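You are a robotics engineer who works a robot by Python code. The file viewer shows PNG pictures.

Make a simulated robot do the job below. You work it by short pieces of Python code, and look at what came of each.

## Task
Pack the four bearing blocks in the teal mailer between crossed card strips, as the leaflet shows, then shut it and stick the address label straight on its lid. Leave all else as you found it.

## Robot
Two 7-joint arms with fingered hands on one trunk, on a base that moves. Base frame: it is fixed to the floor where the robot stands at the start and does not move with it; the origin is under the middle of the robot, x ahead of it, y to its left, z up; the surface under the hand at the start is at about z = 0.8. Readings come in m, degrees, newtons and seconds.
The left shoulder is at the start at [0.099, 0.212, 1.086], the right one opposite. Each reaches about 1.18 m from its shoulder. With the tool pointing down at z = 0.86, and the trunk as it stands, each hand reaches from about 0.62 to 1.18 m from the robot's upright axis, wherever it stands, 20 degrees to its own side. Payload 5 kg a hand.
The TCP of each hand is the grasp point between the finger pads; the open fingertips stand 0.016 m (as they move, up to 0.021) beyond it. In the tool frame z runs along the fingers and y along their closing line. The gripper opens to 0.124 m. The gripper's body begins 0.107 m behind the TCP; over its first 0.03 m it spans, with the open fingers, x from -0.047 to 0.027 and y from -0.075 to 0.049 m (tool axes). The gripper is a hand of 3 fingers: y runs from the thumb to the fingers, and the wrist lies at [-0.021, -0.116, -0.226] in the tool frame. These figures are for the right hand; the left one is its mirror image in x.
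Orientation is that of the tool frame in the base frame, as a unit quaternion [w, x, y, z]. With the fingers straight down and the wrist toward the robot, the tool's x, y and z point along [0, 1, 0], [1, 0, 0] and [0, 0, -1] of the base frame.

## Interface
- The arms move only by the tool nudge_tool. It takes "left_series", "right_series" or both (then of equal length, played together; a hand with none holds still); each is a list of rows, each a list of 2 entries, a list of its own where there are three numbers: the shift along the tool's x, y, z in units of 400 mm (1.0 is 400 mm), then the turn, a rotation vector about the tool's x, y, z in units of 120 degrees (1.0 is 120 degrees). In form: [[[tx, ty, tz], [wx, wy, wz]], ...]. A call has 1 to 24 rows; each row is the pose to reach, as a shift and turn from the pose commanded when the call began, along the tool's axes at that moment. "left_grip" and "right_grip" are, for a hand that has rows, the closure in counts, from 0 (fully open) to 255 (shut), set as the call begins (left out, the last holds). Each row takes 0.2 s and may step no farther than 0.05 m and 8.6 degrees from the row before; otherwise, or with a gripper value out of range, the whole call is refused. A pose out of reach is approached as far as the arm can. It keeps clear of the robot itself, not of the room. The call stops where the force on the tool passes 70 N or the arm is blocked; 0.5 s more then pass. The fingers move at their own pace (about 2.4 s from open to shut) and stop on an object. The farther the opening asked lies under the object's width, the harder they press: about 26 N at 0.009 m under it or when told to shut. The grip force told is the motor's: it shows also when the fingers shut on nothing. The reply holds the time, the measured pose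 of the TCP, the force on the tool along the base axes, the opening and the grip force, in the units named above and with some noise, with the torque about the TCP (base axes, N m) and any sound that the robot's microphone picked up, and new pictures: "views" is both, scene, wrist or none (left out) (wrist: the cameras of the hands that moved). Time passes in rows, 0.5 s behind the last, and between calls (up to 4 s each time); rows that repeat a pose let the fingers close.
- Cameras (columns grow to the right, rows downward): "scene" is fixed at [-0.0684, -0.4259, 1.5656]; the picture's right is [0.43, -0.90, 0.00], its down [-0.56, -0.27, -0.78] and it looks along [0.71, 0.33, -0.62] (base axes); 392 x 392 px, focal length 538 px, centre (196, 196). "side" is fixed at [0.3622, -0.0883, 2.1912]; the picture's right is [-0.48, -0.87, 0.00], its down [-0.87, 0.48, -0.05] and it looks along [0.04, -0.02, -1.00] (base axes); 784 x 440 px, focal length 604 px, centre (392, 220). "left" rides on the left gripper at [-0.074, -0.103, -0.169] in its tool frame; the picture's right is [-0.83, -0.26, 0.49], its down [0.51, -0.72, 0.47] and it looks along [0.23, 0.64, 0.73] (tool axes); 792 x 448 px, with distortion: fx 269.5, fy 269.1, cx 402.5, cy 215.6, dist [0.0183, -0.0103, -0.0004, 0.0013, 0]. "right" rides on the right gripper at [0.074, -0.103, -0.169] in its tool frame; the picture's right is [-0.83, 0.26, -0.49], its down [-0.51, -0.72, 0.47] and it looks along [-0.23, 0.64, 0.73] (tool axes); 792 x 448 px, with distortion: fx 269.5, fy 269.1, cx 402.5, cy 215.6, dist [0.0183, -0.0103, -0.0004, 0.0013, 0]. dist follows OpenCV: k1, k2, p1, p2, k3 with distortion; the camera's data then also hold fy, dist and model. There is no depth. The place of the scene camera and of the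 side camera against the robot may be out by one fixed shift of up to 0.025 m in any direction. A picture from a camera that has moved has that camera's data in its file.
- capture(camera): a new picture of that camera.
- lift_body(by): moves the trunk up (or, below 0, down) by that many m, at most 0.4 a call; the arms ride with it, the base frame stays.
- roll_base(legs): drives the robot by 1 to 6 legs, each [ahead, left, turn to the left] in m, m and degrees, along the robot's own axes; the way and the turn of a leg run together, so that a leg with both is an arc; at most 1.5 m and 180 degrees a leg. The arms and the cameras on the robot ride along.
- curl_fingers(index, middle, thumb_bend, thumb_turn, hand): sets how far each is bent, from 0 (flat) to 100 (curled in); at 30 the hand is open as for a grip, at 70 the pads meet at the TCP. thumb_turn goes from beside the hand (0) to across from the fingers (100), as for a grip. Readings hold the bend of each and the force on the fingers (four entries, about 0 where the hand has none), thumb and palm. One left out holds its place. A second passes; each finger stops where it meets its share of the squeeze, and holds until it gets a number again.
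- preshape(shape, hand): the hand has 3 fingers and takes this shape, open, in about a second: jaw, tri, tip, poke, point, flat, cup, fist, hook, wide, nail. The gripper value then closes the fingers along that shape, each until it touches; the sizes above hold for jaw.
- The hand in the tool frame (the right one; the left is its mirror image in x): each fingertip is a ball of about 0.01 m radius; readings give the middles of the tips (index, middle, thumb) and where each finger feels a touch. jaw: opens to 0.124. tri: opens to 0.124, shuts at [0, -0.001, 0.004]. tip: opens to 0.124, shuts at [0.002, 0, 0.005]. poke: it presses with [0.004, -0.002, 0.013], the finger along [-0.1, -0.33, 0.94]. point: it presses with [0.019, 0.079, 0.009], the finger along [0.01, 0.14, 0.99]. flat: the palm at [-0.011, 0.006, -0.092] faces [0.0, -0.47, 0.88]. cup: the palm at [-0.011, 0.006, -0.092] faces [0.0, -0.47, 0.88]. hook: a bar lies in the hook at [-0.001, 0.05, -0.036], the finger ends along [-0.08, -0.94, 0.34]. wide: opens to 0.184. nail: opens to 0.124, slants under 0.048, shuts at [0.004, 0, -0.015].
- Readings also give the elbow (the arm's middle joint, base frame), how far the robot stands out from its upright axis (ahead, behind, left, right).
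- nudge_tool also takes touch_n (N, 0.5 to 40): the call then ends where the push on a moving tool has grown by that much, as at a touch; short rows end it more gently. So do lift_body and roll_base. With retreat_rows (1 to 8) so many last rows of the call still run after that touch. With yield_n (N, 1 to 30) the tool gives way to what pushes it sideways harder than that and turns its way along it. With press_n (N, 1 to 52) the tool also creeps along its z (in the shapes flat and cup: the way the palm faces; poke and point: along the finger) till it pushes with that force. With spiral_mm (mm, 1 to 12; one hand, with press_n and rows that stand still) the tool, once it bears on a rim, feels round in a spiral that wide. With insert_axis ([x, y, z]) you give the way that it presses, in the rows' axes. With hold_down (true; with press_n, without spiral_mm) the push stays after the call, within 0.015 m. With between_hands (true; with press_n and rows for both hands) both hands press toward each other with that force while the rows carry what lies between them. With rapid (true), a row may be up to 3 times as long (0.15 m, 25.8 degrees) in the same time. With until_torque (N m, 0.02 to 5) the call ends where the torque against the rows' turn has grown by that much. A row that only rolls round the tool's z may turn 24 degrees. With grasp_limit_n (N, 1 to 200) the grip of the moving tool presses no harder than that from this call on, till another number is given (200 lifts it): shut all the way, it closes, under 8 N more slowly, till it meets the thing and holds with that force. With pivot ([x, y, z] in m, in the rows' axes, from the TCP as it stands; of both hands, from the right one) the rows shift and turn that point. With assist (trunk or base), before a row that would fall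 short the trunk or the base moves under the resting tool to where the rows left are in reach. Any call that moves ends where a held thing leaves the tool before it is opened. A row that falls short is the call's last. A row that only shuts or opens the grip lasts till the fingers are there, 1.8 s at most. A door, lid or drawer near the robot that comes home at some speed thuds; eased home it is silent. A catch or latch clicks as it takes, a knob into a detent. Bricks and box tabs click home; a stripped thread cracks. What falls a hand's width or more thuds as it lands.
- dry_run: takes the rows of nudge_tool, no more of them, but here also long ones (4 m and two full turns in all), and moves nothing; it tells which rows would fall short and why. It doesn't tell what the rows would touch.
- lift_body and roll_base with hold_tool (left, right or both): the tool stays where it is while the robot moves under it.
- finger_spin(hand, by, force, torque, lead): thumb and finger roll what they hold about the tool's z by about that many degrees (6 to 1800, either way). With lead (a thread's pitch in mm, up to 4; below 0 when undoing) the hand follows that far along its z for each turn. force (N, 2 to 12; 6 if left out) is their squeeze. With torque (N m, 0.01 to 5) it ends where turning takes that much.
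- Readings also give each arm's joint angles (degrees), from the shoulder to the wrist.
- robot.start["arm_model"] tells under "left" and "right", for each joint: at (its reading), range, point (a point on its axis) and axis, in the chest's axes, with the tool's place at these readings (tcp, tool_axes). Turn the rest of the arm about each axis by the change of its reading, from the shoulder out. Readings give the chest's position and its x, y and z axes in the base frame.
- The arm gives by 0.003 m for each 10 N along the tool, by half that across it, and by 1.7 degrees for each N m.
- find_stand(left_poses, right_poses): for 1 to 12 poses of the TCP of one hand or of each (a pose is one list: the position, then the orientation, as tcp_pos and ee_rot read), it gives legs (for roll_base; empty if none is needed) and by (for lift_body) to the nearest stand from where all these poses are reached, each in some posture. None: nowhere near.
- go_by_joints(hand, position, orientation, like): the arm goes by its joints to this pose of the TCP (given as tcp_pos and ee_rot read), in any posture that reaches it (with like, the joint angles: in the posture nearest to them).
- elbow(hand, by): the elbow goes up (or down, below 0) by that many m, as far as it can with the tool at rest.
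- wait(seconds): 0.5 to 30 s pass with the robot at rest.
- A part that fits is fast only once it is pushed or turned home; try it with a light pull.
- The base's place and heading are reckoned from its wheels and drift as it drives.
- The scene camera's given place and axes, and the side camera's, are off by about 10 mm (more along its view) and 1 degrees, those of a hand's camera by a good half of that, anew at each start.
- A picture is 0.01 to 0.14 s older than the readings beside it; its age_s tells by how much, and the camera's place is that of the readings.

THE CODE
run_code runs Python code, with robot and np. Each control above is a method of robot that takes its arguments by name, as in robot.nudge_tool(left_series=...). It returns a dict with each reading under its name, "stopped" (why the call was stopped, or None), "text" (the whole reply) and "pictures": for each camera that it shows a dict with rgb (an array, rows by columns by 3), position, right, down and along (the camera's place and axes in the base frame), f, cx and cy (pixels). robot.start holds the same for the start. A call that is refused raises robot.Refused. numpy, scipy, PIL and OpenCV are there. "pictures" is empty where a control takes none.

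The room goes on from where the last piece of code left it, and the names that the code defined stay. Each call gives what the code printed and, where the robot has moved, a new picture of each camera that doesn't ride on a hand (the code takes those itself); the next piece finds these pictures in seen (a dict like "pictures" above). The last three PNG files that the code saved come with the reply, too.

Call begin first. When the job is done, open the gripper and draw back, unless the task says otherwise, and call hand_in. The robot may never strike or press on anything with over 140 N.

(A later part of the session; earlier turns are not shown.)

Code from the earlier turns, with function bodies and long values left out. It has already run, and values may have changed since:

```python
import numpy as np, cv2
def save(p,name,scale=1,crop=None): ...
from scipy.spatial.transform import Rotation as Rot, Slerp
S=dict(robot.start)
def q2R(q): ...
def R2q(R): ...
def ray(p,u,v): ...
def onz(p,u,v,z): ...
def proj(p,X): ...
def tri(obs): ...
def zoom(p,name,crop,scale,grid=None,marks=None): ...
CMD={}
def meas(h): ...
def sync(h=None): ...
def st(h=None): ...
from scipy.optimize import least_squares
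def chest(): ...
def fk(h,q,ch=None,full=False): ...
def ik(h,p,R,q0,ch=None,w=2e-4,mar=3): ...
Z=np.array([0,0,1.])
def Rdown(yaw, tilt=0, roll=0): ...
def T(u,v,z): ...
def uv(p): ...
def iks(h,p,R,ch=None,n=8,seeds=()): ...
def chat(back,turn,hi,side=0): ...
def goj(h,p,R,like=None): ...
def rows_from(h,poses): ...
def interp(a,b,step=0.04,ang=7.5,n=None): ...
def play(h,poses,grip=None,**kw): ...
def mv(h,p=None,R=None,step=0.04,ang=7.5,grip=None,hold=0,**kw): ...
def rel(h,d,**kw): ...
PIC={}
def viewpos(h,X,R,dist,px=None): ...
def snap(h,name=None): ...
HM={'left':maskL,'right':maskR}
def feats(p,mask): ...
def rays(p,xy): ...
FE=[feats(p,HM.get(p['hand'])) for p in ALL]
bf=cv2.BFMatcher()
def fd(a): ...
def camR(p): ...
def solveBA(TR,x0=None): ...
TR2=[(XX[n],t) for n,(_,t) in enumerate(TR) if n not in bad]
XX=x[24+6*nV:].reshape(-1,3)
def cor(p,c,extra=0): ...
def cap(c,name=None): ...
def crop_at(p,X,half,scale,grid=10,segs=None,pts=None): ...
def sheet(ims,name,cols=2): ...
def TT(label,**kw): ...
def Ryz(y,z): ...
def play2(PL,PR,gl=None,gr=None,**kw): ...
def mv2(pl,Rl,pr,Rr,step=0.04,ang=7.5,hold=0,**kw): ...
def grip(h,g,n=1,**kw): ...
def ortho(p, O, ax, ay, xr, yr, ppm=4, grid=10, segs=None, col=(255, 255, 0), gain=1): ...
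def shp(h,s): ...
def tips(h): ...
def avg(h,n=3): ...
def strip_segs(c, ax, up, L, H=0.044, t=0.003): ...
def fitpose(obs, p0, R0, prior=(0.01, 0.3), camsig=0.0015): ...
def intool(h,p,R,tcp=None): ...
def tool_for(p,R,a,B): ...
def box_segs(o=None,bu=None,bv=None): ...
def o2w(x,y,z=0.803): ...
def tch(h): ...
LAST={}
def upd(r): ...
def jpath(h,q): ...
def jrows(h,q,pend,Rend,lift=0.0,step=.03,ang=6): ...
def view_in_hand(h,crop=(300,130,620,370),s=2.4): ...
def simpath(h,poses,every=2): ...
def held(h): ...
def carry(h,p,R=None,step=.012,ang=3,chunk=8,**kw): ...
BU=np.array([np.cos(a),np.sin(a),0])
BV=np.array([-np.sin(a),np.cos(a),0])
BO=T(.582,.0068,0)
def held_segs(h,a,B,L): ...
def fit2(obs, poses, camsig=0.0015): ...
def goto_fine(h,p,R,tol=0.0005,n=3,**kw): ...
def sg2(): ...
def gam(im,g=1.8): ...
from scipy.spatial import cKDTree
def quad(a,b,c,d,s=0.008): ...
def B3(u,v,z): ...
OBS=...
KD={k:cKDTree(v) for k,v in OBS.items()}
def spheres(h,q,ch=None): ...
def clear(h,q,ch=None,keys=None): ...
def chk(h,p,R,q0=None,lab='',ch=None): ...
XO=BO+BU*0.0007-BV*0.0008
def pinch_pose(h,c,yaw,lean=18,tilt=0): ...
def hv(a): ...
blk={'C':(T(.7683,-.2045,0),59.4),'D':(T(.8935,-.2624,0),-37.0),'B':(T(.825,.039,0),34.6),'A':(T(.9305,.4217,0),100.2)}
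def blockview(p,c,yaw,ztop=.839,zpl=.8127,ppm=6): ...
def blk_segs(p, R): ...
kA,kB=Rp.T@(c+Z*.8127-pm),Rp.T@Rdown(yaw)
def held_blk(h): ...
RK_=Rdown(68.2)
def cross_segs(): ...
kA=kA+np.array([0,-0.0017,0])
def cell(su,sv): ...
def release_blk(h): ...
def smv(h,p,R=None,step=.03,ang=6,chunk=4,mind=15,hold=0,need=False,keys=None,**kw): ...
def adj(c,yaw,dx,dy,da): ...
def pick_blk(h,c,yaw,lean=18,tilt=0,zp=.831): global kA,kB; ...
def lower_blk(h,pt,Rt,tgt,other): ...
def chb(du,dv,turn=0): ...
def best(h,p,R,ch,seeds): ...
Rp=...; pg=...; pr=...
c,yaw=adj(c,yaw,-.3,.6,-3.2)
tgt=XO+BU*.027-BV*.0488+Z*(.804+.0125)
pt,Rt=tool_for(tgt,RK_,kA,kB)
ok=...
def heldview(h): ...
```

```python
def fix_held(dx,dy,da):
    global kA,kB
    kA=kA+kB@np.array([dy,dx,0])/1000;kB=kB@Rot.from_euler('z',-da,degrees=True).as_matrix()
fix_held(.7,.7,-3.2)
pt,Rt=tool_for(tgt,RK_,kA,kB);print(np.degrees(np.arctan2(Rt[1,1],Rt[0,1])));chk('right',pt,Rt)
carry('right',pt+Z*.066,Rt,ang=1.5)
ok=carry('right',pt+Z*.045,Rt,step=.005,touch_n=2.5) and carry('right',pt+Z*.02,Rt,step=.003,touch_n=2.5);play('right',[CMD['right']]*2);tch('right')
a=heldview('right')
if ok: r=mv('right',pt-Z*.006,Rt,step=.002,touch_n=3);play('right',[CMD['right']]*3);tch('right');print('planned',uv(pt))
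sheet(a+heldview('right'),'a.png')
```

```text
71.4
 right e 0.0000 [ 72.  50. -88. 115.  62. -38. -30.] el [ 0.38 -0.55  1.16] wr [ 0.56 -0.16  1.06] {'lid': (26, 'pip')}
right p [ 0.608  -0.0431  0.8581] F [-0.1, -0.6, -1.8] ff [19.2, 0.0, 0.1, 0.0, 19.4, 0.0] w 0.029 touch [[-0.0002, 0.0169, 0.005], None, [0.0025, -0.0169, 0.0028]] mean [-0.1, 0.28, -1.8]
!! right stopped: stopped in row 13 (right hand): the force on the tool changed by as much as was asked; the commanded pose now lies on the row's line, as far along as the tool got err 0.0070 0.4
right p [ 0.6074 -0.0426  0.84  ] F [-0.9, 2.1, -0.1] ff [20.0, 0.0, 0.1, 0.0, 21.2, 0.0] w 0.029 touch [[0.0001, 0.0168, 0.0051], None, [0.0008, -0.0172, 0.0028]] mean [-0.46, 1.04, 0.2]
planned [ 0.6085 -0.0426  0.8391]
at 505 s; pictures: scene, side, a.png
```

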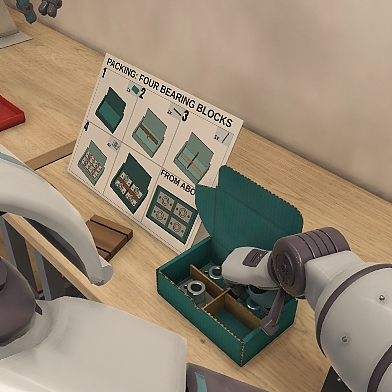

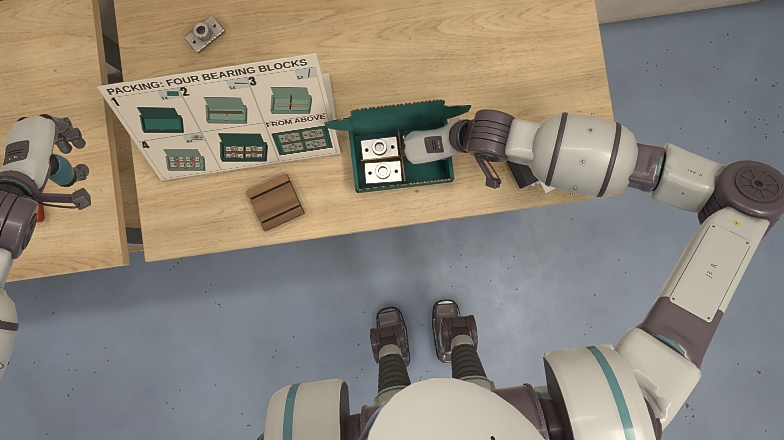

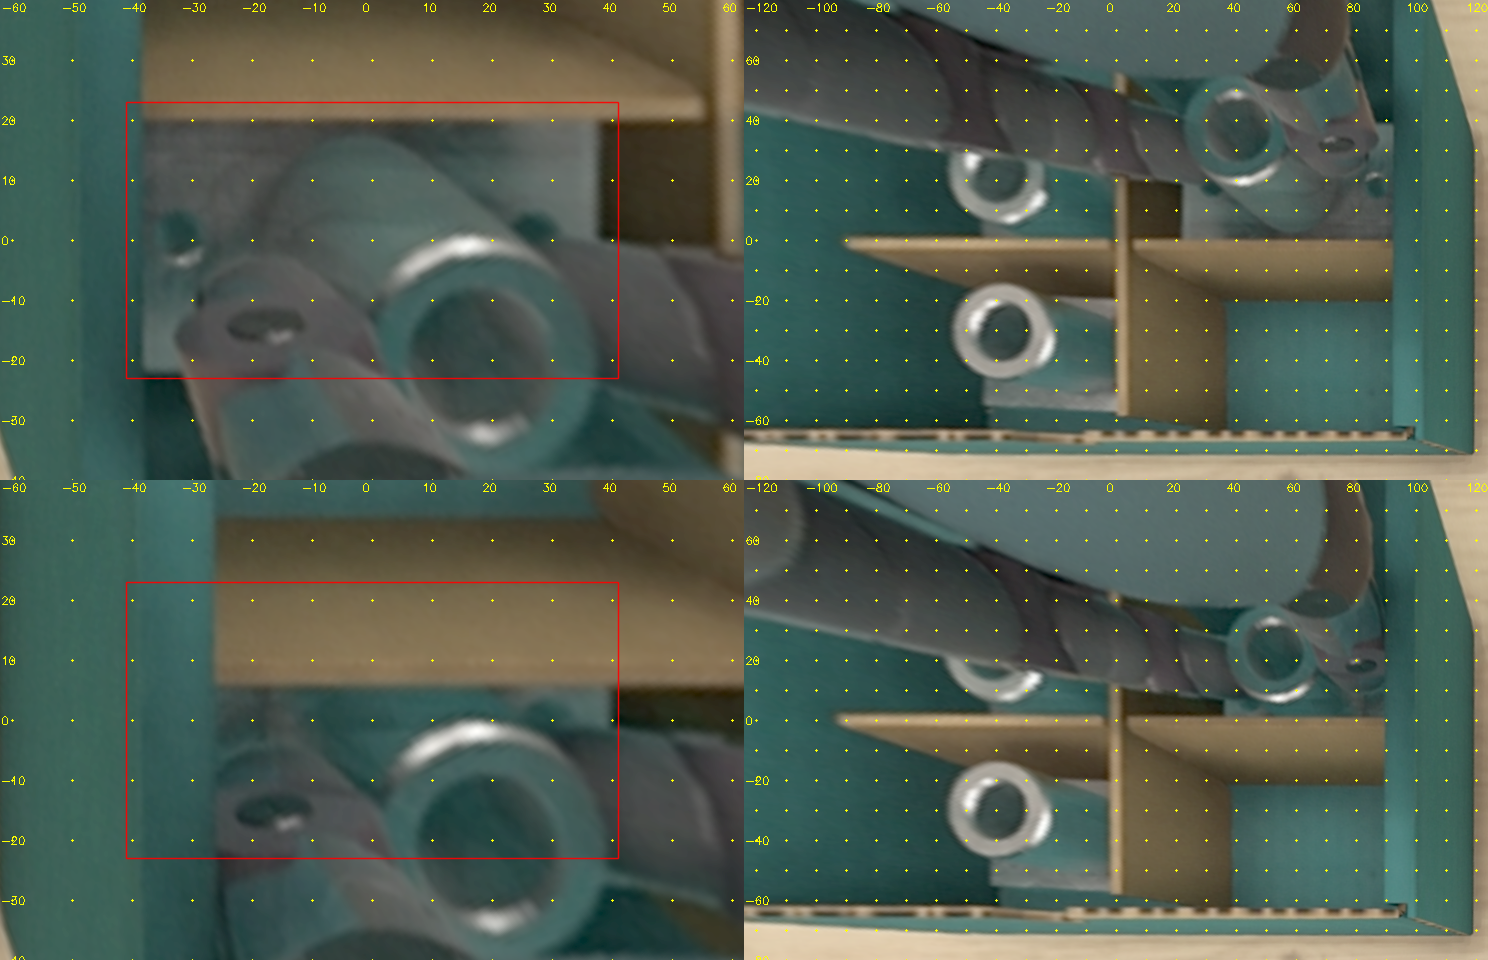

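```python
release_blk('right')
mv('right',T(.55,-.2,1.0),Rdown(40,0,-10));mv('right',T(.50,-.38,1.2),Rdown(10,0),grip=155)
ps=cap('side','c');sheet([ortho(ps,BO+Z*.8165,-BV,BU,(-120,120),(-80,80),4,gain=1.2)],'a.png',1)
st()
cp0,cR0=chest();b0=np.array([*S['robot x, y, heading'][:2],0])
c,yaw=blk['A']
for du,dv in[(.08,.55),(.11,.5),(.11,.62),(.11,.72)]:
    for yw,lean in[(yaw-180,0),(yaw-180,-6)]:
        pg,Rp=pinch_pose('left',c+Z*.831,yw,lean);print('A',du,dv,round(yw),lean,best('left',pg,Rp,chb(du,dv),[[90,30,-90,70,100,-40,-40],[110,30,-120,70,110,-30,-30]]))
for lean in(0,-6):
    pt_,R_=pinch_pose('left',cell(-1,-1)+Z*.835,-111.8,lean)
    for du in(0,-.07,-.14): print('place',lean,du,best('left',pt_,R_,chb(du,0),[[80,38,-87,99,92,-50,-35]]))
```

```text
right grip 183 w 0.0375 gf 6.5 tips [[0.0011, 0.026, 0.0036], [-0.0119, -0.0051, -0.0679], [-0.0003, -0.027, 0.0025]] ff [0.0, 0.1, 0.1, 0.0, 3.0, 0.0]
right p [ 0.6079 -0.0432  0.8392] F [0.9, 1.1, -1.1] ff [0.0, 0.1, 0.1, 0.0, 3.0, 0.0] w 0.0375 touch [None, None, [0.0015, -0.0523, -0.0261]] mean [0.42, 2.01, 0.09]
left p [0.752  0.2992 1.2003] y [ 0.985 -0.173  0.004] z [ 0.004 -0.002 -1.   ] F [0.9, 0.6, 1.0] T [0.04, -0.03, -0.02] w 0.0246 gf 0.0 
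    q [34.9, 111.5, -25.2, 120.7, 80.9, -47.3, 43.2] elb [0.2904, 0.5997, 1.5071]
right p [ 0.3307 -0.5369  1.1985] y [0.984 0.176 0.006] z [ 0.005  0.003 -1.   ] F [-0.2, 0.3, -0.4] T [0.04, 0.0, 0.02] w 0.0437 gf 0.0 
    q [89.1, 102.0, -65.4, 135.7, 96.5, -57.5, 4.6] elb [-0.2169, -0.6518, 1.3818]
A 0.08 0.55 -80 0 (38, [100.0, 9.0, -124.0, 66.0, 110.0, -20.0, -11.0], (38, 'fore14'), [0.64, 0.81, 1.3])
A 0.08 0.55 -80 -6 (45, [95.0, 11.0, -116.0, 62.0, 117.0, -27.0, -22.0], (45, 'fore14'), [0.64, 0.82, 1.26])
A 0.11 0.5 -80 0 (48, [104.0, 14.0, -130.0, 76.0, 107.0, -15.0, -6.0], (48, 'fore14'), [0.67, 0.81, 1.33])
A 0.11 0.5 -80 -6 (54, [98.0, 17.0, -120.0, 72.0, 115.0, -23.0, -19.0], (54, 'fore14'), [0.66, 0.83, 1.29])
A 0.11 0.62 -80 0 (50, [103.0, 2.0, -130.0, 67.0, 106.0, -16.0, 1.0], (50, 'cam'), [0.68, 0.82, 1.32])
A 0.11 0.62 -80 -6 (59, [97.0, 5.0, -121.0, 63.0, 114.0, -23.0, -12.0], (59, 'fore14'), [0.67, 0.85, 1.28])
A 0.11 0.72 -80 0 (45, [99.0, -8.0, -126.0, 55.0, 107.0, -21.0, 0.0], (45, 'fore14'), [0.66, 0.84, 1.28])
A 0.11 0.72 -80 -6 (55, [94.0, -6.0, -119.0, 51.0, 115.0, -26.0, -11.0], (55, 'fore14'), [0.66, 0.85, 1.25])
place 0 0 (9, [74.0, 38.0, -90.0, 111.0, 75.0, -46.0, -23.0], (9, 'wrist'), [0.43, 0.48, 1.15])
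place 0 -0.07 (9, [77.0, 35.0, -90.0, 101.0, 84.0, -46.0, -33.0], (9, 'wrist'), [0.38, 0.46, 1.16])
place 0 -0.14 (9, [78.0, 31.0, -88.0, 89.0, 92.0, -49.0, -42.0], (9, 'wrist'), [0.33, 0.43, 1.16])
place -6 0 (-15, [76.0, 37.0, -91.0, 107.0, 84.0, -47.0, -27.0], (-15, 'wrist'), [0.44, 0.48, 1.16])
place -6 -0.07 (-15, [77.0, 34.0, -89.0, 97.0, 92.0, -50.0, -36.0], (-15, 'wrist'), [0.39, 0.45, 1.16])
place -6 -0.14 (-15, [78.0, 29.0, -86.0, 85.0, 98.0, -54.0, -45.0], (-15, 'wrist'), [0.34, 0.42, 1.16])
at 513 s; pictures: scene, side, a.png
```

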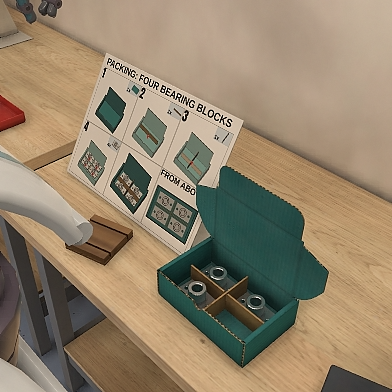

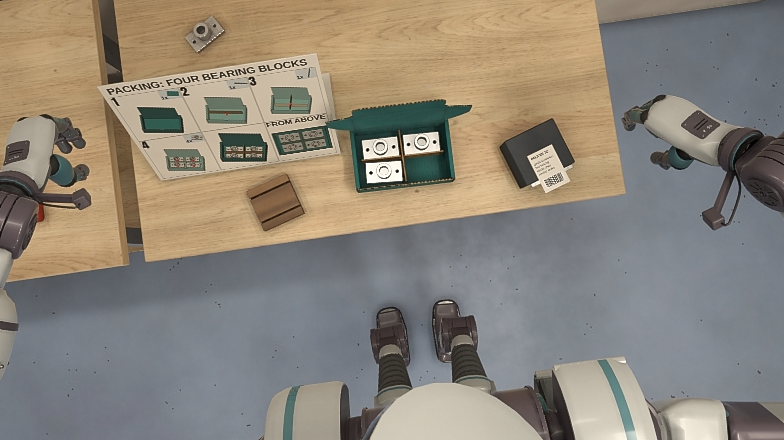

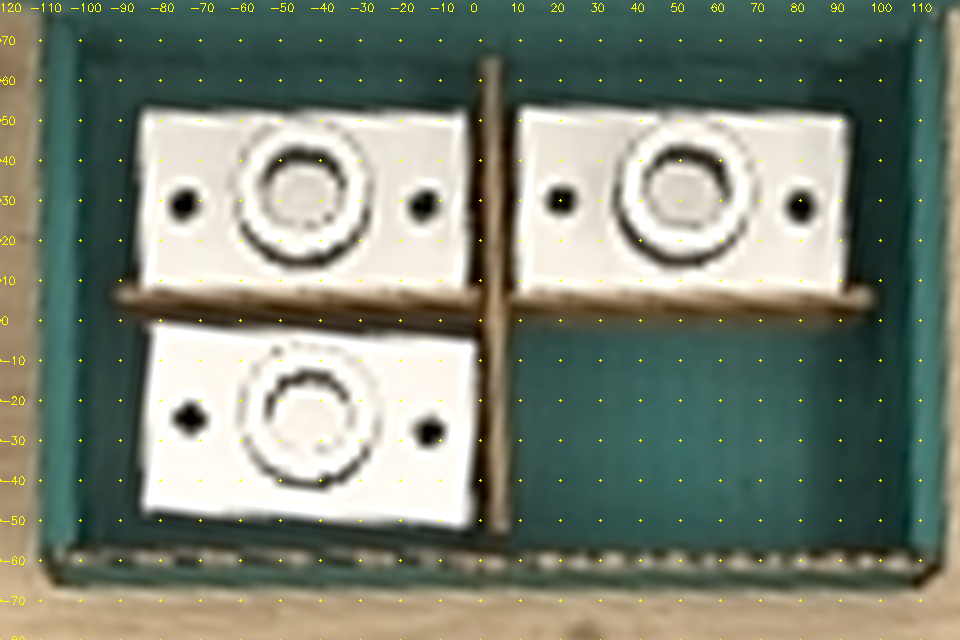

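```python
BO=BO-BV*0.0025;XO=XO-BV*0.0025
mv('left',T(.62,.42,1.25),Rdown(-50,0))
r=upd(robot.roll_base(legs=[[0,0.58,0],[0.09,0,0]]));sync();print(r['stopped'],S['robot x, y, heading'],uv(np.array([*S['robot x, y, heading'][:2],0])));st()
play('left',[CMD['left']]*2)
pl=cap('left','a');save(pl,'a.png',1.6)
```

```text
None [0.3382, 0.4871, -20.3] [0.1412 0.5759 0.    ]
left p [1.0137 0.6804 1.2519] y [ 0.646 -0.763  0.   ] z [ 0.005  0.004 -1.   ] F [-0.6, 0.0, 0.4] T [0.0, -0.01, 0.0] w 0.0246 gf 0.1 
    q [12.0, 104.0, 9.8, 117.6, 105.7, -52.9, -0.3] elb [0.6449, 1.0941, 1.4691]
right p [ 0.6174 -0.029   1.1989] y [0.983 0.183 0.004] z [ 0.004 -0.001 -1.   ] F [-0.4, 0.5, 0.2] T [0.0, 0.0, 0.0] w 0.0437 gf 0.0 
    q [88.5, 102.2, -64.2, 135.7, 96.9, -57.7, 4.6] elb [0.0721, -0.1445, 1.3804]
at 522 s; pictures: scene, side, a.png
```

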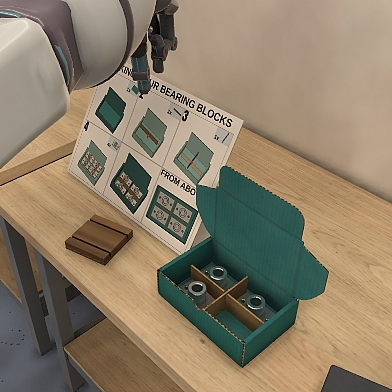

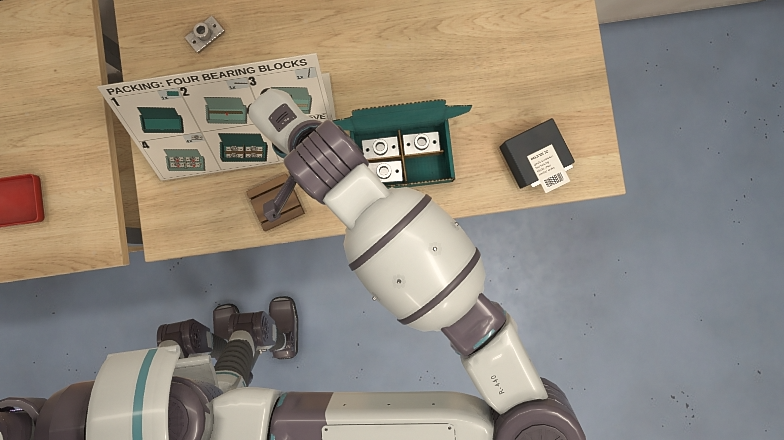

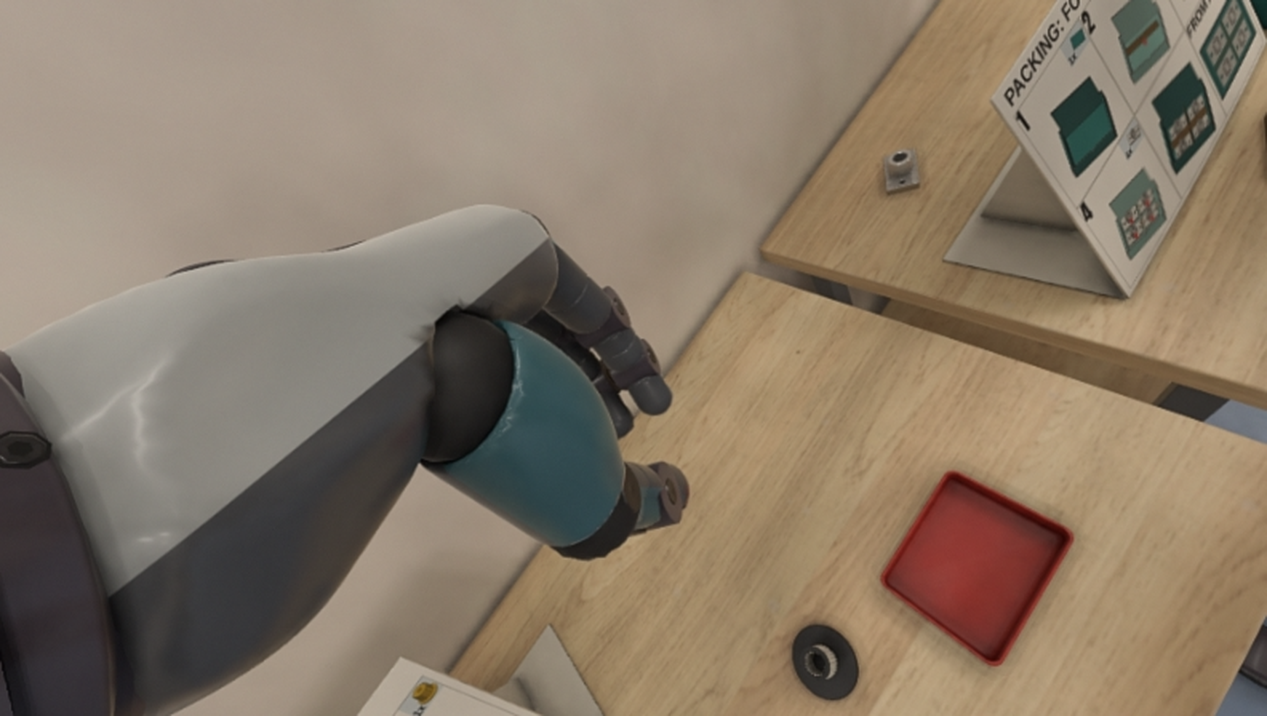

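```python
shp('left','tip');grip('left',155,4,grasp_limit_n=200)
c,yaw=blk['A'];yaw-=180
pg,Rp=pinch_pose('left',c+Z*.831,yaw,0)
ok=smv('left',T(.90,.62,1.13),Rp,mind=30) and smv('left',T(.935,.47,1.02),mind=30)
print(clear('left',S['left_joint angles']));chk('left',pg,Rp)
```

```text
left grip 155 w 0.0502 gf 0.0 tips [[-0.0007, 0.0337, 0.0049], [0.0135, -0.0044, -0.0569], [-0.0003, -0.035, 0.0028]] ff [0.0, 0.0, 0.1, 0.0, 0.1, 0.0]
smv ok, worst (127, 'pip', 'wall') q [-56. 147.  59.  91. 118. -35. -16.] el [0.56 1.03 1.48]
smv refuses at 0 of 7 wall (131, 'pip') e 0.01663481287847421 [-63. 144.  68.  93. 106. -38.  -8.]
{'lid': (519, 'pip'), 'leaf': (182, 'pip'), 'wall': (123, 'pip'), 'disp': (899, 'pip')}
 left e 0.2579 [-63. 144.  48. 106.  51.  -9.  46.] el [0.56 1.05 1.43] wr [0.75 0.74 1.17] {'leaf': (47, 'palm2')}
at 533 s; pictures: scene, side
```

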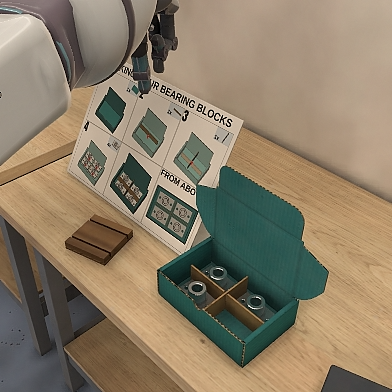

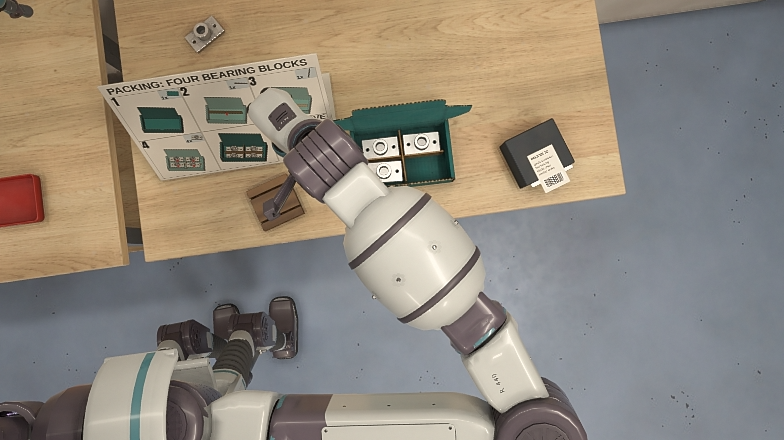

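```python
mv('left',T(.70,.98,1.22),Rdown(-45,0));st('left')
p,R=T(.76,.85,1.2),Rdown(-60,0)
q=chk('left',p,R,[100,65,-90,110,90,-50,0]);jpath('left',q)
```

```text
left p [1.0051 0.663  1.2194] y [ 0.707 -0.707  0.008] z [ 0.    -0.011 -1.   ] F [-1.6, 0.2, 0.3] T [-0.02, 0.03, 0.0] w 0.0502 gf 0.1 
    q [-11.2, 96.0, 33.5, 121.4, 92.3, -57.7, 11.9] elb [0.6566, 1.1017, 1.4015]
 left e 0.0000 [108.  71. -86. 117.  90. -60.   8.] el [0.35 1.23 1.37] wr [0.68 0.94 1.43] {}
  tcp [0.7  0.98 1.22] wr [0.6  1.05 1.44] el [0.22 1.26 1.4 ]
  tcp [0.7  1.   1.21] wr [0.59 1.07 1.43] el [0.2  1.27 1.37]
  tcp [0.7  0.99 1.19] wr [0.6  1.08 1.41] el [0.2  1.27 1.34]
  tcp [0.71 0.96 1.18] wr [0.62 1.06 1.39] el [0.23 1.26 1.31]
  tcp [0.73 0.92 1.18] wr [0.64 1.03 1.39] el [0.27 1.26 1.3 ]
  tcp [0.75 0.88 1.19] wr [0.67 0.98 1.4 ] el [0.32 1.24 1.32]
  tcp [0.76 0.85 1.2 ] wr [0.68 0.94 1.43] el [0.35 1.23 1.37]
at 536 s; pictures: scene, side
```

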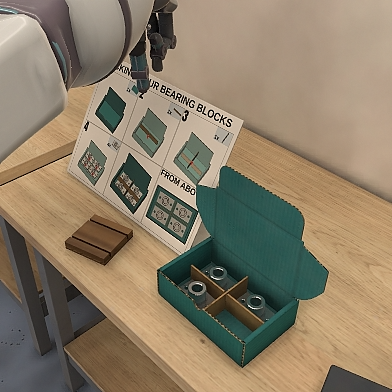

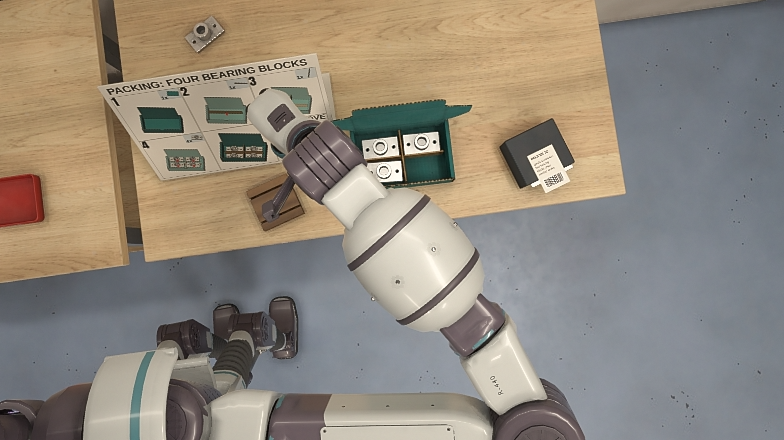

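```python
r=goj('left',p,R,q);st('left')
ok=smv('left',T(.90,.62,1.13),Rp,mind=30) and smv('left',T(.935,.47,1.02),mind=30)
print(clear('left',S['left_joint angles']));chk('left',pg,Rp)
if ok:
    ok=smv('left',pg+Z*.05,Rp,mind=25,step=.02,hold=2)
    pl=cap('left','a');sheet(blockview(pl,c,yaw),'a.png');save(pl,'b.png',1.3)
```

```text
left p [1.0141 0.5202 1.2008] y [ 0.499 -0.867  0.004] z [ 0.001 -0.004 -1.   ] F [-0.1, 0.4, 0.0] T [-0.01, 0.01, 0.0] w 0.0502 gf 0.0 
    q [102.6, 70.5, -80.7, 116.9, 89.4, -61.2, 7.9] elb [0.7733, 1.0222, 1.3628]
smv ok, worst (126, 'pip', 'wall') q [100.  38. -85.  92.  92. -56.  -7.] el [0.56 1.06 1.33]
smv ok, worst (92, 'pip', 'wall') q [ 94.  20. -89.  77.  84. -49.  -3.] el [0.62 0.93 1.28]
{'lid': (403, 'pip'), 'leaf': (113, 'cam'), 'wall': (92, 'pip'), 'disp': (754, 'pip')}
 left e 0.0000 [ 83.  12. -93.  64.  79. -38.  -8.] el [0.61 0.85 1.18] wr [0.89 0.53 1.06] {'leaf': (22, 'fore14')}
smv ok, worst (30, 'cam', 'leaf') q [ 86.  14. -93.  68.  79. -41.  -4.] el [0.62 0.87 1.21]
at 554 s; pictures: scene, side, a.png, b.png
```

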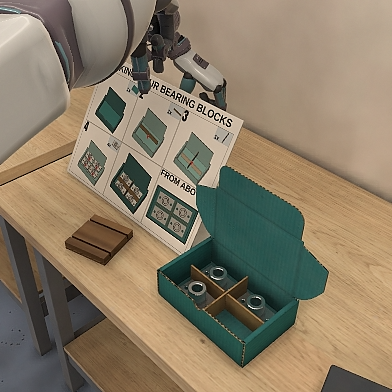

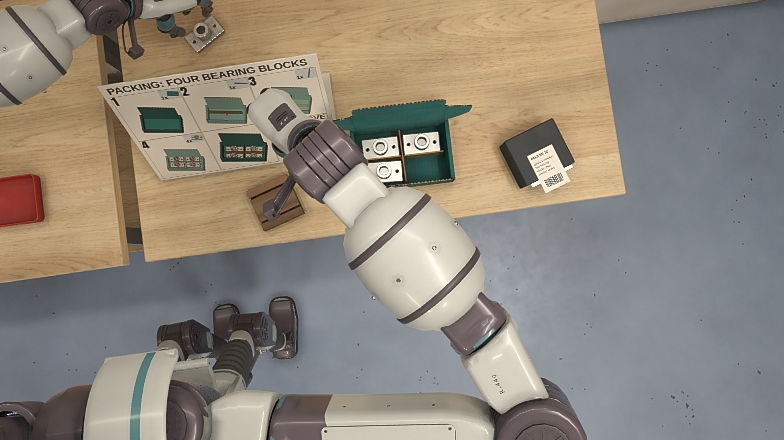

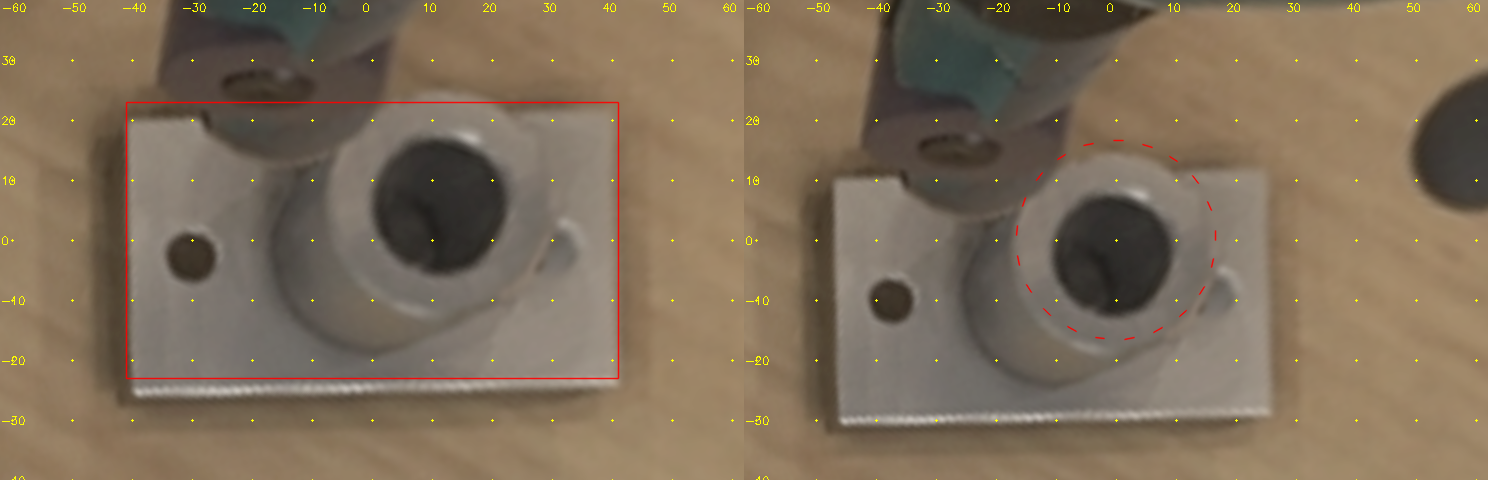

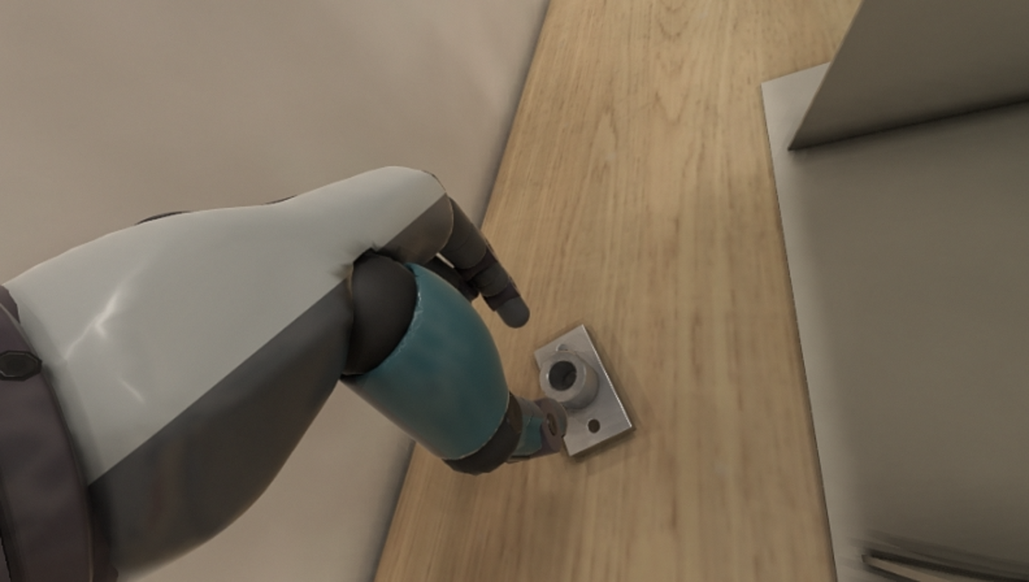

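```python
r=upd(robot.elbow(hand='left',by=0.05));print(r['stopped'],clear('left',S['left_joint angles']))
c,yaw=adj(c,yaw,-.2,-2.2,1.2);pg,Rp=pinch_pose('left',c+Z*.831,yaw,0);chk('left',pg,Rp)
ok=pick_blk('left',c,yaw,0);print(clear('left',S['left_joint angles']))
ok=ok and smv('left',T(.935,.45,.95),step=.015,need=True) and smv('left',T(.92,.58,1.13),step=.02,need=True) and smv('left',T(.78,.68,1.17),step=.02,need=True)
tch('left');pl=cap('left');save(pl,'b.png',1.3)
```

```text
None {'lid': (341, 'cam'), 'leaf': (30, 'cam'), 'wall': (97, 'pip'), 'disp': (693, 'pip')}
 left e 0.0000 [  90.   10. -107.   64.   88.  -30.   -3.] el [0.63 0.85 1.23] wr [0.88 0.53 1.06] {'leaf': (28, 'fore14')}
off [ 0.4911  3.4626 -3.7   ]
[-0.0185 -0.8466  0.3   ]
left grip 255 w 0.0295 gf 22.5 tips [[-0.0022, 0.0224, 0.0053], [0.0133, -0.0011, -0.0709], [0.0, -0.0252, 0.0033]] ff [18.1, 0.0, 0.1, 0.0, 18.7, 0.0]
left p [0.9291 0.4198 0.8353] F [0.0, 0.4, -0.1] ff [18.1, 0.0, 0.1, 0.0, 18.7, 0.0] w 0.0295 touch [[-0.0001, 0.0161, 0.0045], None, [-0.0005, -0.0187, 0.0028]] mean [0.1, 0.03, 0.04]
left p [0.9292 0.4195 0.8496] F [0.4, 0.1, -1.4] ff [18.2, 0.0, 0.0, 0.0, 18.6, 0.0] w 0.0295 touch [[0.0002, 0.016, 0.005], None, [-0.0017, -0.0184, 0.0027]] mean [-0.06, -0.26, -1.56]
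{'lid': (329, 'cam'), 'leaf': (36, 'fore14'), 'wall': (99, 'pip'), 'disp': (688, 'pip')}
smv ok, worst (29, 'cam', 'leaf') q [  98.   17. -105.   74.   90.  -36.    0.] el [0.63 0.9  1.3 ]
smv ok, worst (67, 'cam', 'leaf') q [ 110.   33. -100.   87.   99.  -47.   -6.] el [0.58 1.02 1.4 ]
smv ok, worst (121, 'pip', 'wall') q [ 116.   52. -101.  113.   96.  -50.    2.] el [0.48 1.14 1.42]
left p [0.7798 0.6801 1.1696] F [0.1, 0.0, -2.1] ff [18.2, 0.0, 0.0, 0.1, 18.6, 0.0] w 0.0295 touch [[-0.0002, 0.0162, 0.0048], None, [0.0003, -0.0178, 0.0023]] mean None
at 574 s; pictures: scene, side, b.png
```

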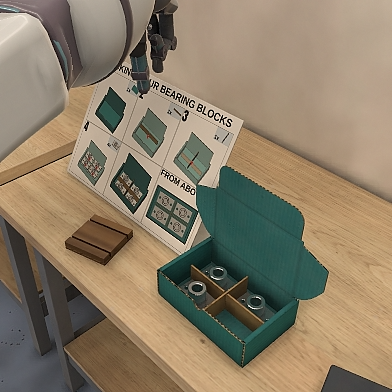

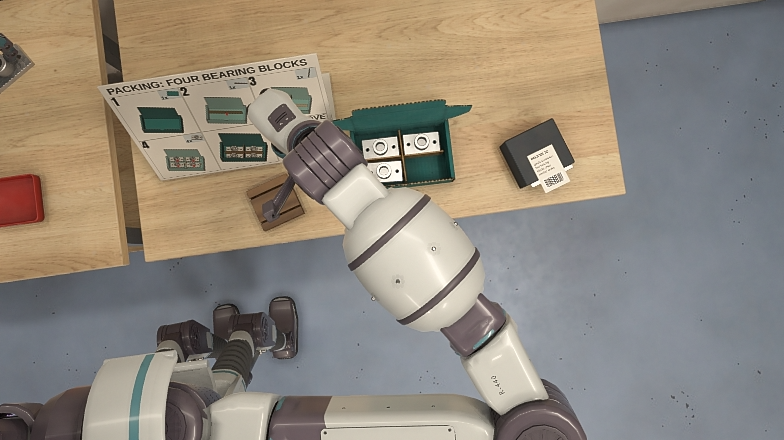

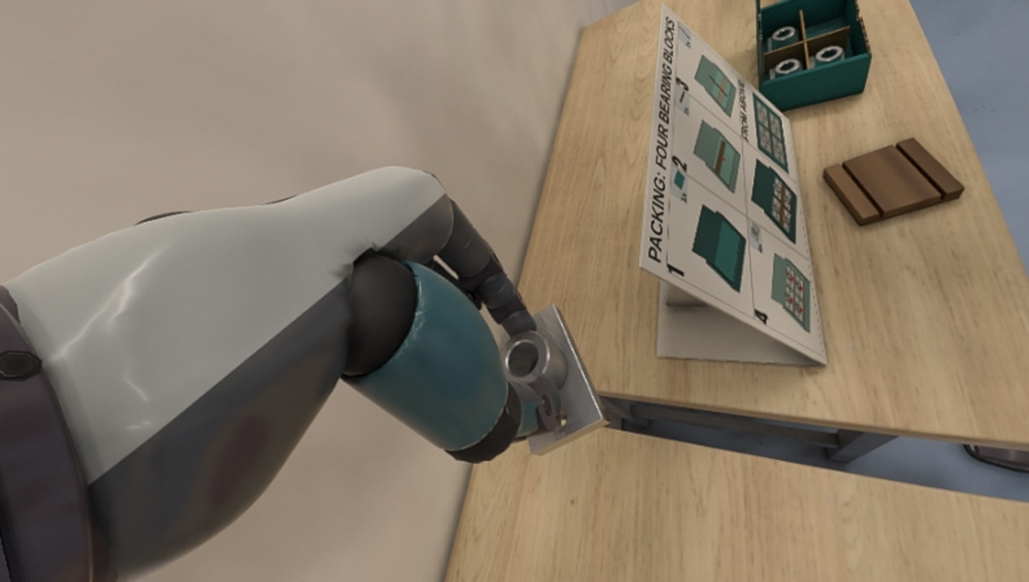

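```python
ok=smv('left',T(.755,.72,1.12),Rdown(-111,0),step=.015,ang=3,need=True)
r=upd(robot.roll_base(legs=[[-0.222,0,0]]));sync();print(r['stopped'],S['robot x, y, heading'],uv(np.array([*S['robot x, y, heading'][:2],0])));tch('left')
ok=held('left') and smv('left',T(.53,.73,.935),step=.015,need=True)
if ok:
    r=upd(robot.roll_base(legs=[[0,-0.58,0]]));sync();print(r['stopped'],S['robot x, y, heading'],uv(np.array([*S['robot x, y, heading'][:2],0])));tch('left');st()
```

```text
smv ok, worst (118, 'pip', 'leaf') q [107.  54. -96. 106. 117. -59. -46.] el [0.47 1.16 1.37]
None [0.1379, 0.5635, -20.1] [-0.0732  0.5755  0.    ]
left p [0.535  0.7195 1.1185] F [0.7, 0.2, -1.8] ff [18.2, 0.0, 0.0, 0.0, 18.5, 0.1] w 0.0295 touch [[0.0001, 0.0158, 0.0053], None, [0.0016, -0.018, 0.0032]] mean None
smv ok, worst (164, 'pip', 'leaf') q [  94.   53. -100.  102.  111.  -48.  -55.] el [0.26 1.15 1.29]
None [-0.0651, 0.0253, -19.7] [-0.0698  0.0003  0.    ]
left p [0.5347 0.1592 0.9362] F [-0.6, 0.2, -1.2] ff [18.2, 0.1, 0.1, 0.0, 18.6, 0.1] w 0.0295 touch [[0.0005, 0.0156, 0.0052], None, [0.0003, -0.0178, 0.0029]] mean None
left p [ 0.5562 -0.043   0.9362] y [-0.345 -0.939 -0.002] z [ 0.     0.002 -1.   ] F [-0.6, 0.2, -1.2] T [0.03, 0.01, -0.02] w 0.0295 gf 22.1 
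    q [93.7, 52.9, -100.3, 102.2, 110.9, -47.8, -54.9] elb [0.4469, 0.4464, 1.2906]
right p [ 0.2177 -0.4924  1.1974] y [0.981 0.191 0.007] z [ 0.007  0.002 -1.   ] F [-0.1, -1.4, -1.1] T [0.03, -0.02, -0.03] w 0.0437 gf 0.0 
    q [87.9, 101.8, -65.1, 135.5, 96.2, -57.3, 4.6] elb [-0.326, -0.6123, 1.3866]
at 589 s; pictures: scene, side
```

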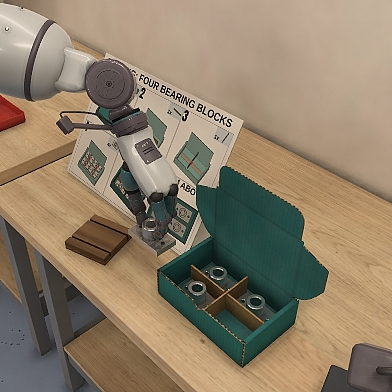

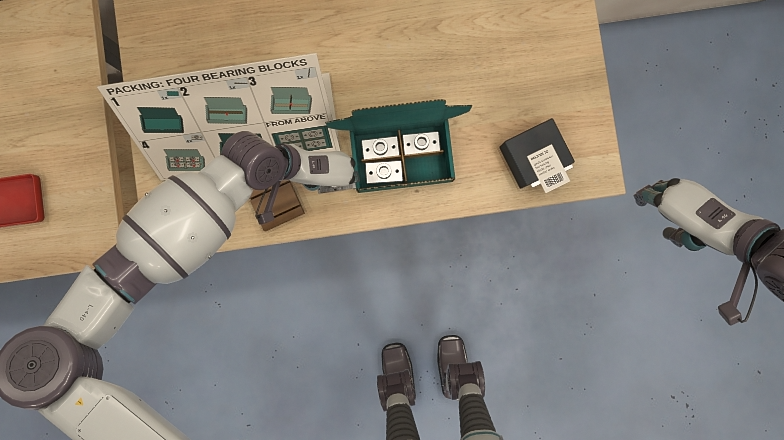

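```python
MAPX=np.array([XX[n] for n,(_,t) in enumerate(TR2) for _ in t]);MAPD=np.array([FE[i][1][k] for _,t in TR2 for i,k in t]);MAPI=np.array([n for n,(_,t) in enumerate(TR2) for _ in t])
uvm=np.array([uv(x) for x in MAPX]);keep=~((abs(uvm[:,1])<.16)&(uvm[:,0]>.49)&(uvm[:,0]<.67)&(uvm[:,2]>.803))&~((uvm[:,1]>.2)&(uvm[:,1]<.42)&(uvm[:,0]<.6)&(uvm[:,2]>.803))
MAPX,MAPD,MAPI=MAPX[keep],MAPD[keep],MAPI[keep]
def matches(p):
    xy,d=feats(p,HM.get(p['hand']));out=[]
    for ms in bf.knnMatch(d,MAPD,k=8):
        o=[m for m in ms if MAPI[m.trainIdx]!=MAPI[ms[0].trainIdx]]
        if not o or ms[0].distance<0.75*o[0].distance: out.append((ms[0].trainIdx,ms[0].queryIdx))
    X=MAPX[[a for a,_ in out]];q=xy[[b for _,b in out]];g=np.linalg.norm(proj(p,X)-q,axis=1)<20;return X[g],q[g]
def register(pics):
    M=[matches(p) for p in pics];print([len(m[0]) for m in M]);o=T(.58,0,0)
    def f(x):
        Rz=Rot.from_euler('z',x[3]).as_matrix()
        return np.concatenate([(proj(p,(X-o)@Rz.T+o+x[:3])-q).ravel() for p,(X,q) in zip(pics,M)])
    s=least_squares(f,np.zeros(4),loss='cauchy',f_scale=1,x_scale=.01);print('world->reading shift at box',(uv(s.x[:3])*1000).round(1),'turn',np.degrees(s.x[3]).round(2),'med res',np.median(abs(s.fun)).round(2));return s.x
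mv('right',T(.5,-.28,1.1),Rdown(0,0));mv('right',T(.48,-.14,1.08),Rdown(-15,5),hold=2);st('right')
pr=cap('right','b');pl=cap('left','a');register([pr]);register([pl])
mv('right',T(.50,-.30,1.05),Rdown(-21,0),hold=2);pr2=cap('right');register([pr2])
x=register([pr,pl,pr2]);save(pl,'a.png',1.2);save(pr,'b.png',1.2)
```

```text
right p [ 0.3991 -0.3     1.0804] y [ 0.963 -0.256  0.088] z [ 0.085 -0.023 -0.996] F [0.9, 0.1, -0.4] T [-0.03, 0.03, 0.02] w 0.0434 gf 0.1 
    q [79.3, 58.7, -72.6, 139.1, 39.2, -84.0, 72.7] elb [-0.0019, -0.6438, 1.248]
[43]
world->reading shift at box [-1.   8.2 -2.1] turn 0.69 med res 0.16
[28]
world->reading shift at box [-1.2  7.6  1. ] turn 0.76 med res 0.33
[28]
world->reading shift at box [-0.2  8.1 -0.5] turn 0.65 med res 0.2
[43, 28, 28]
world->reading shift at box [-0.7  7.7 -0.4] turn 0.68 med res 0.56
at 594 s; pictures: scene, side, a.png, b.png
```

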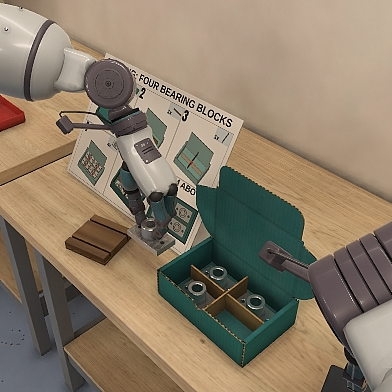

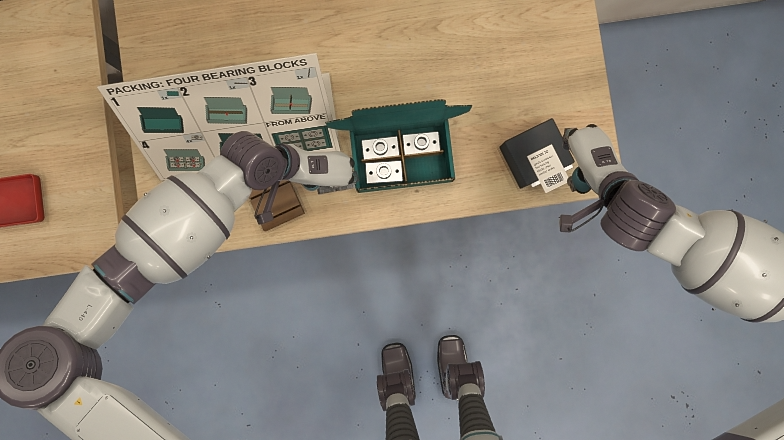

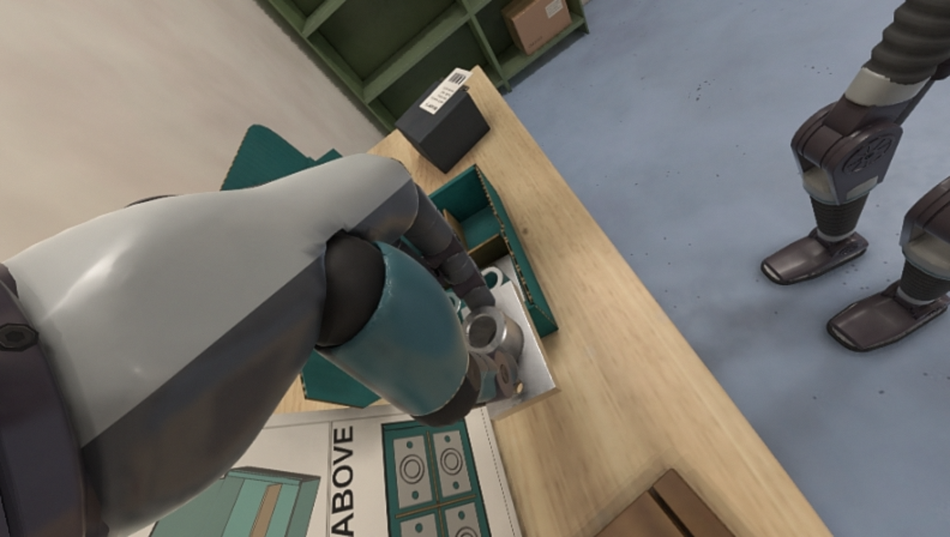

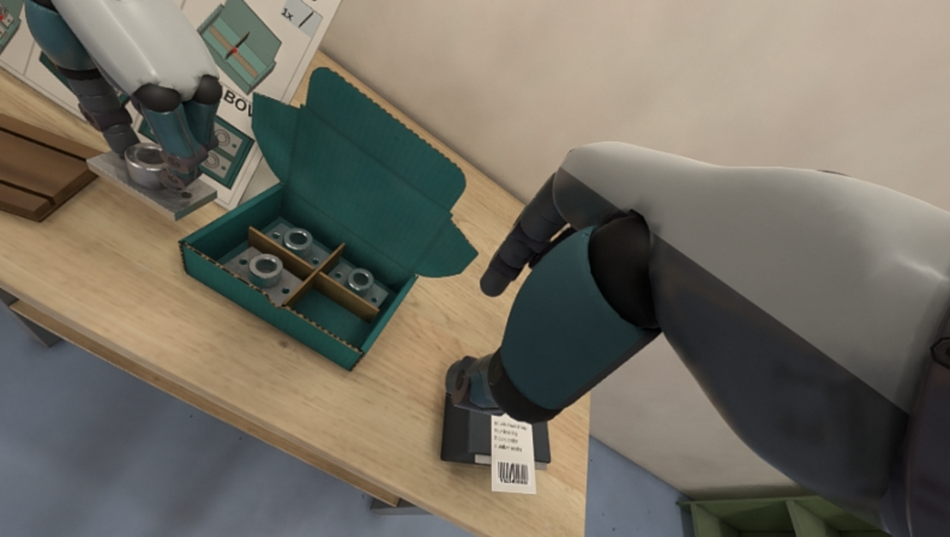

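```python
DRo=T(.58,0,0);DRs=T(-.0008,.0079,0);DRR=Rot.from_euler('z',0.69,degrees=True).as_matrix()
def r2w(p): return DRR.T@(np.array(p,float)-DRs-DRo)+DRo
def w2r(p): return DRR@(np.array(p,float)-DRo)+DRo+DRs
def upd(r):
    LAST.clear();LAST.update({k:v for k,v in r.items() if k!='pictures'})
    for h in('left','right'):
        if h+'_tcp_pos' in LAST:
            LAST[h+'_tcp_pos']=r2w(LAST[h+'_tcp_pos']);LAST[h+'_ee_rot']=R2q(DRR.T@q2R(LAST[h+'_ee_rot']));LAST[h+'_elbow']=r2w(LAST[h+'_elbow']).round(3)
    if 'chest position' in LAST:
        LAST['chest position']=r2w(LAST['chest position']);LAST['chest axes']=np.array(LAST['chest axes'])@DRR
    S.update(LAST);return r
def cap(c,name=None):
    p=cor(robot.capture(camera=c)['pictures'][c],c)
    if c in('left','right'):
        p['position']=r2w(p['position'])
        for k in('right','down','along'): p[k]=DRR.T@p[k]
        p['tcp']=meas(c)
    if name: PIC[name]=p
    return p
def goj(h,p,R,like=None):
    kw=dict(hand=h,position=[float(x) for x in w2r(p)],orientation=R2q(DRR@R))
    if like is not None: kw['like']=[float(x) for x in like]
    r=upd(robot.go_by_joints(**kw)); sync(h); return r
for h in CMD: CMD[h]=(r2w(CMD[h][0]),DRR.T@CMD[h][1])
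upd(robot.wait(seconds=.5))
OBS['lid']=np.vstack([quad(B3(.065,-.097,.8),B3(.065,.097,.8),B3(.065,.097,1.05),B3(.065,-.097,1.05)),quad(B3(.065,-.151,.88),B3(.065,.151,.88),B3(.065,.151,.985),B3(.065,-.151,.985))]);KD['lid']=cKDTree(OBS['lid'])
tgt=cell(-1,-1)+Z*(.804+.0125);RK2=Rdown(68.2-180);pt,Rt=tool_for(tgt,RK2,kA,kB);chk('left',pt,Rt)
ok=smv('left',T(.545,-.04,.935),Rt,step=.015,need=True,mind=5) and carry('left',pt+Z*.068,Rt,step=.008)
play('left',[CMD['left']]*2);tch('left');print(uv(pt),clear('left',S['left_joint angles']))
mv('right',T(.50,-.26,1.0),Rdown(5,0),hold=2);pr=cap('right','b');ps=cap('side','c')
sheet(heldview('left')+[ortho(p,XO+Z*.847,-BV,BU,(-124,124),(-80,80),3,gain=1.6) for p in(pr,ps)],'a.png');save(pr,'b.png',1.3)
```

```text
left e 0.0000 [  89.   30. -104.   91.  102.  -38.  -43.] el [0.37 0.43 1.23] wr [0.58 0.07 1.06] {'lid': (9, 'wrist')}
smv ok, worst (61, 'flange', 'lid') q [  95.   34. -102.   99.  102.  -42.  -37.] el [0.37 0.45 1.28]
left p [ 0.5568 -0.0433  0.9062] F [0.2, -0.2, -1.2] ff [18.0, 0.0, 0.0, 0.0, 18.1, 0.0] w 0.0292 touch [[0.0, 0.0157, 0.0055], None, [0.0001, -0.018, 0.0029]] mean [-0.18, -0.11, -1.48]
[ 0.5552 -0.0438  0.8393] {'lid': (34, 'flange'), 'leaf': (140, 'wrist'), 'wall': (438, 'wrist'), 'disp': (126, 'pip')}
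at 603 s; pictures: scene, side, a.png, b.png
```

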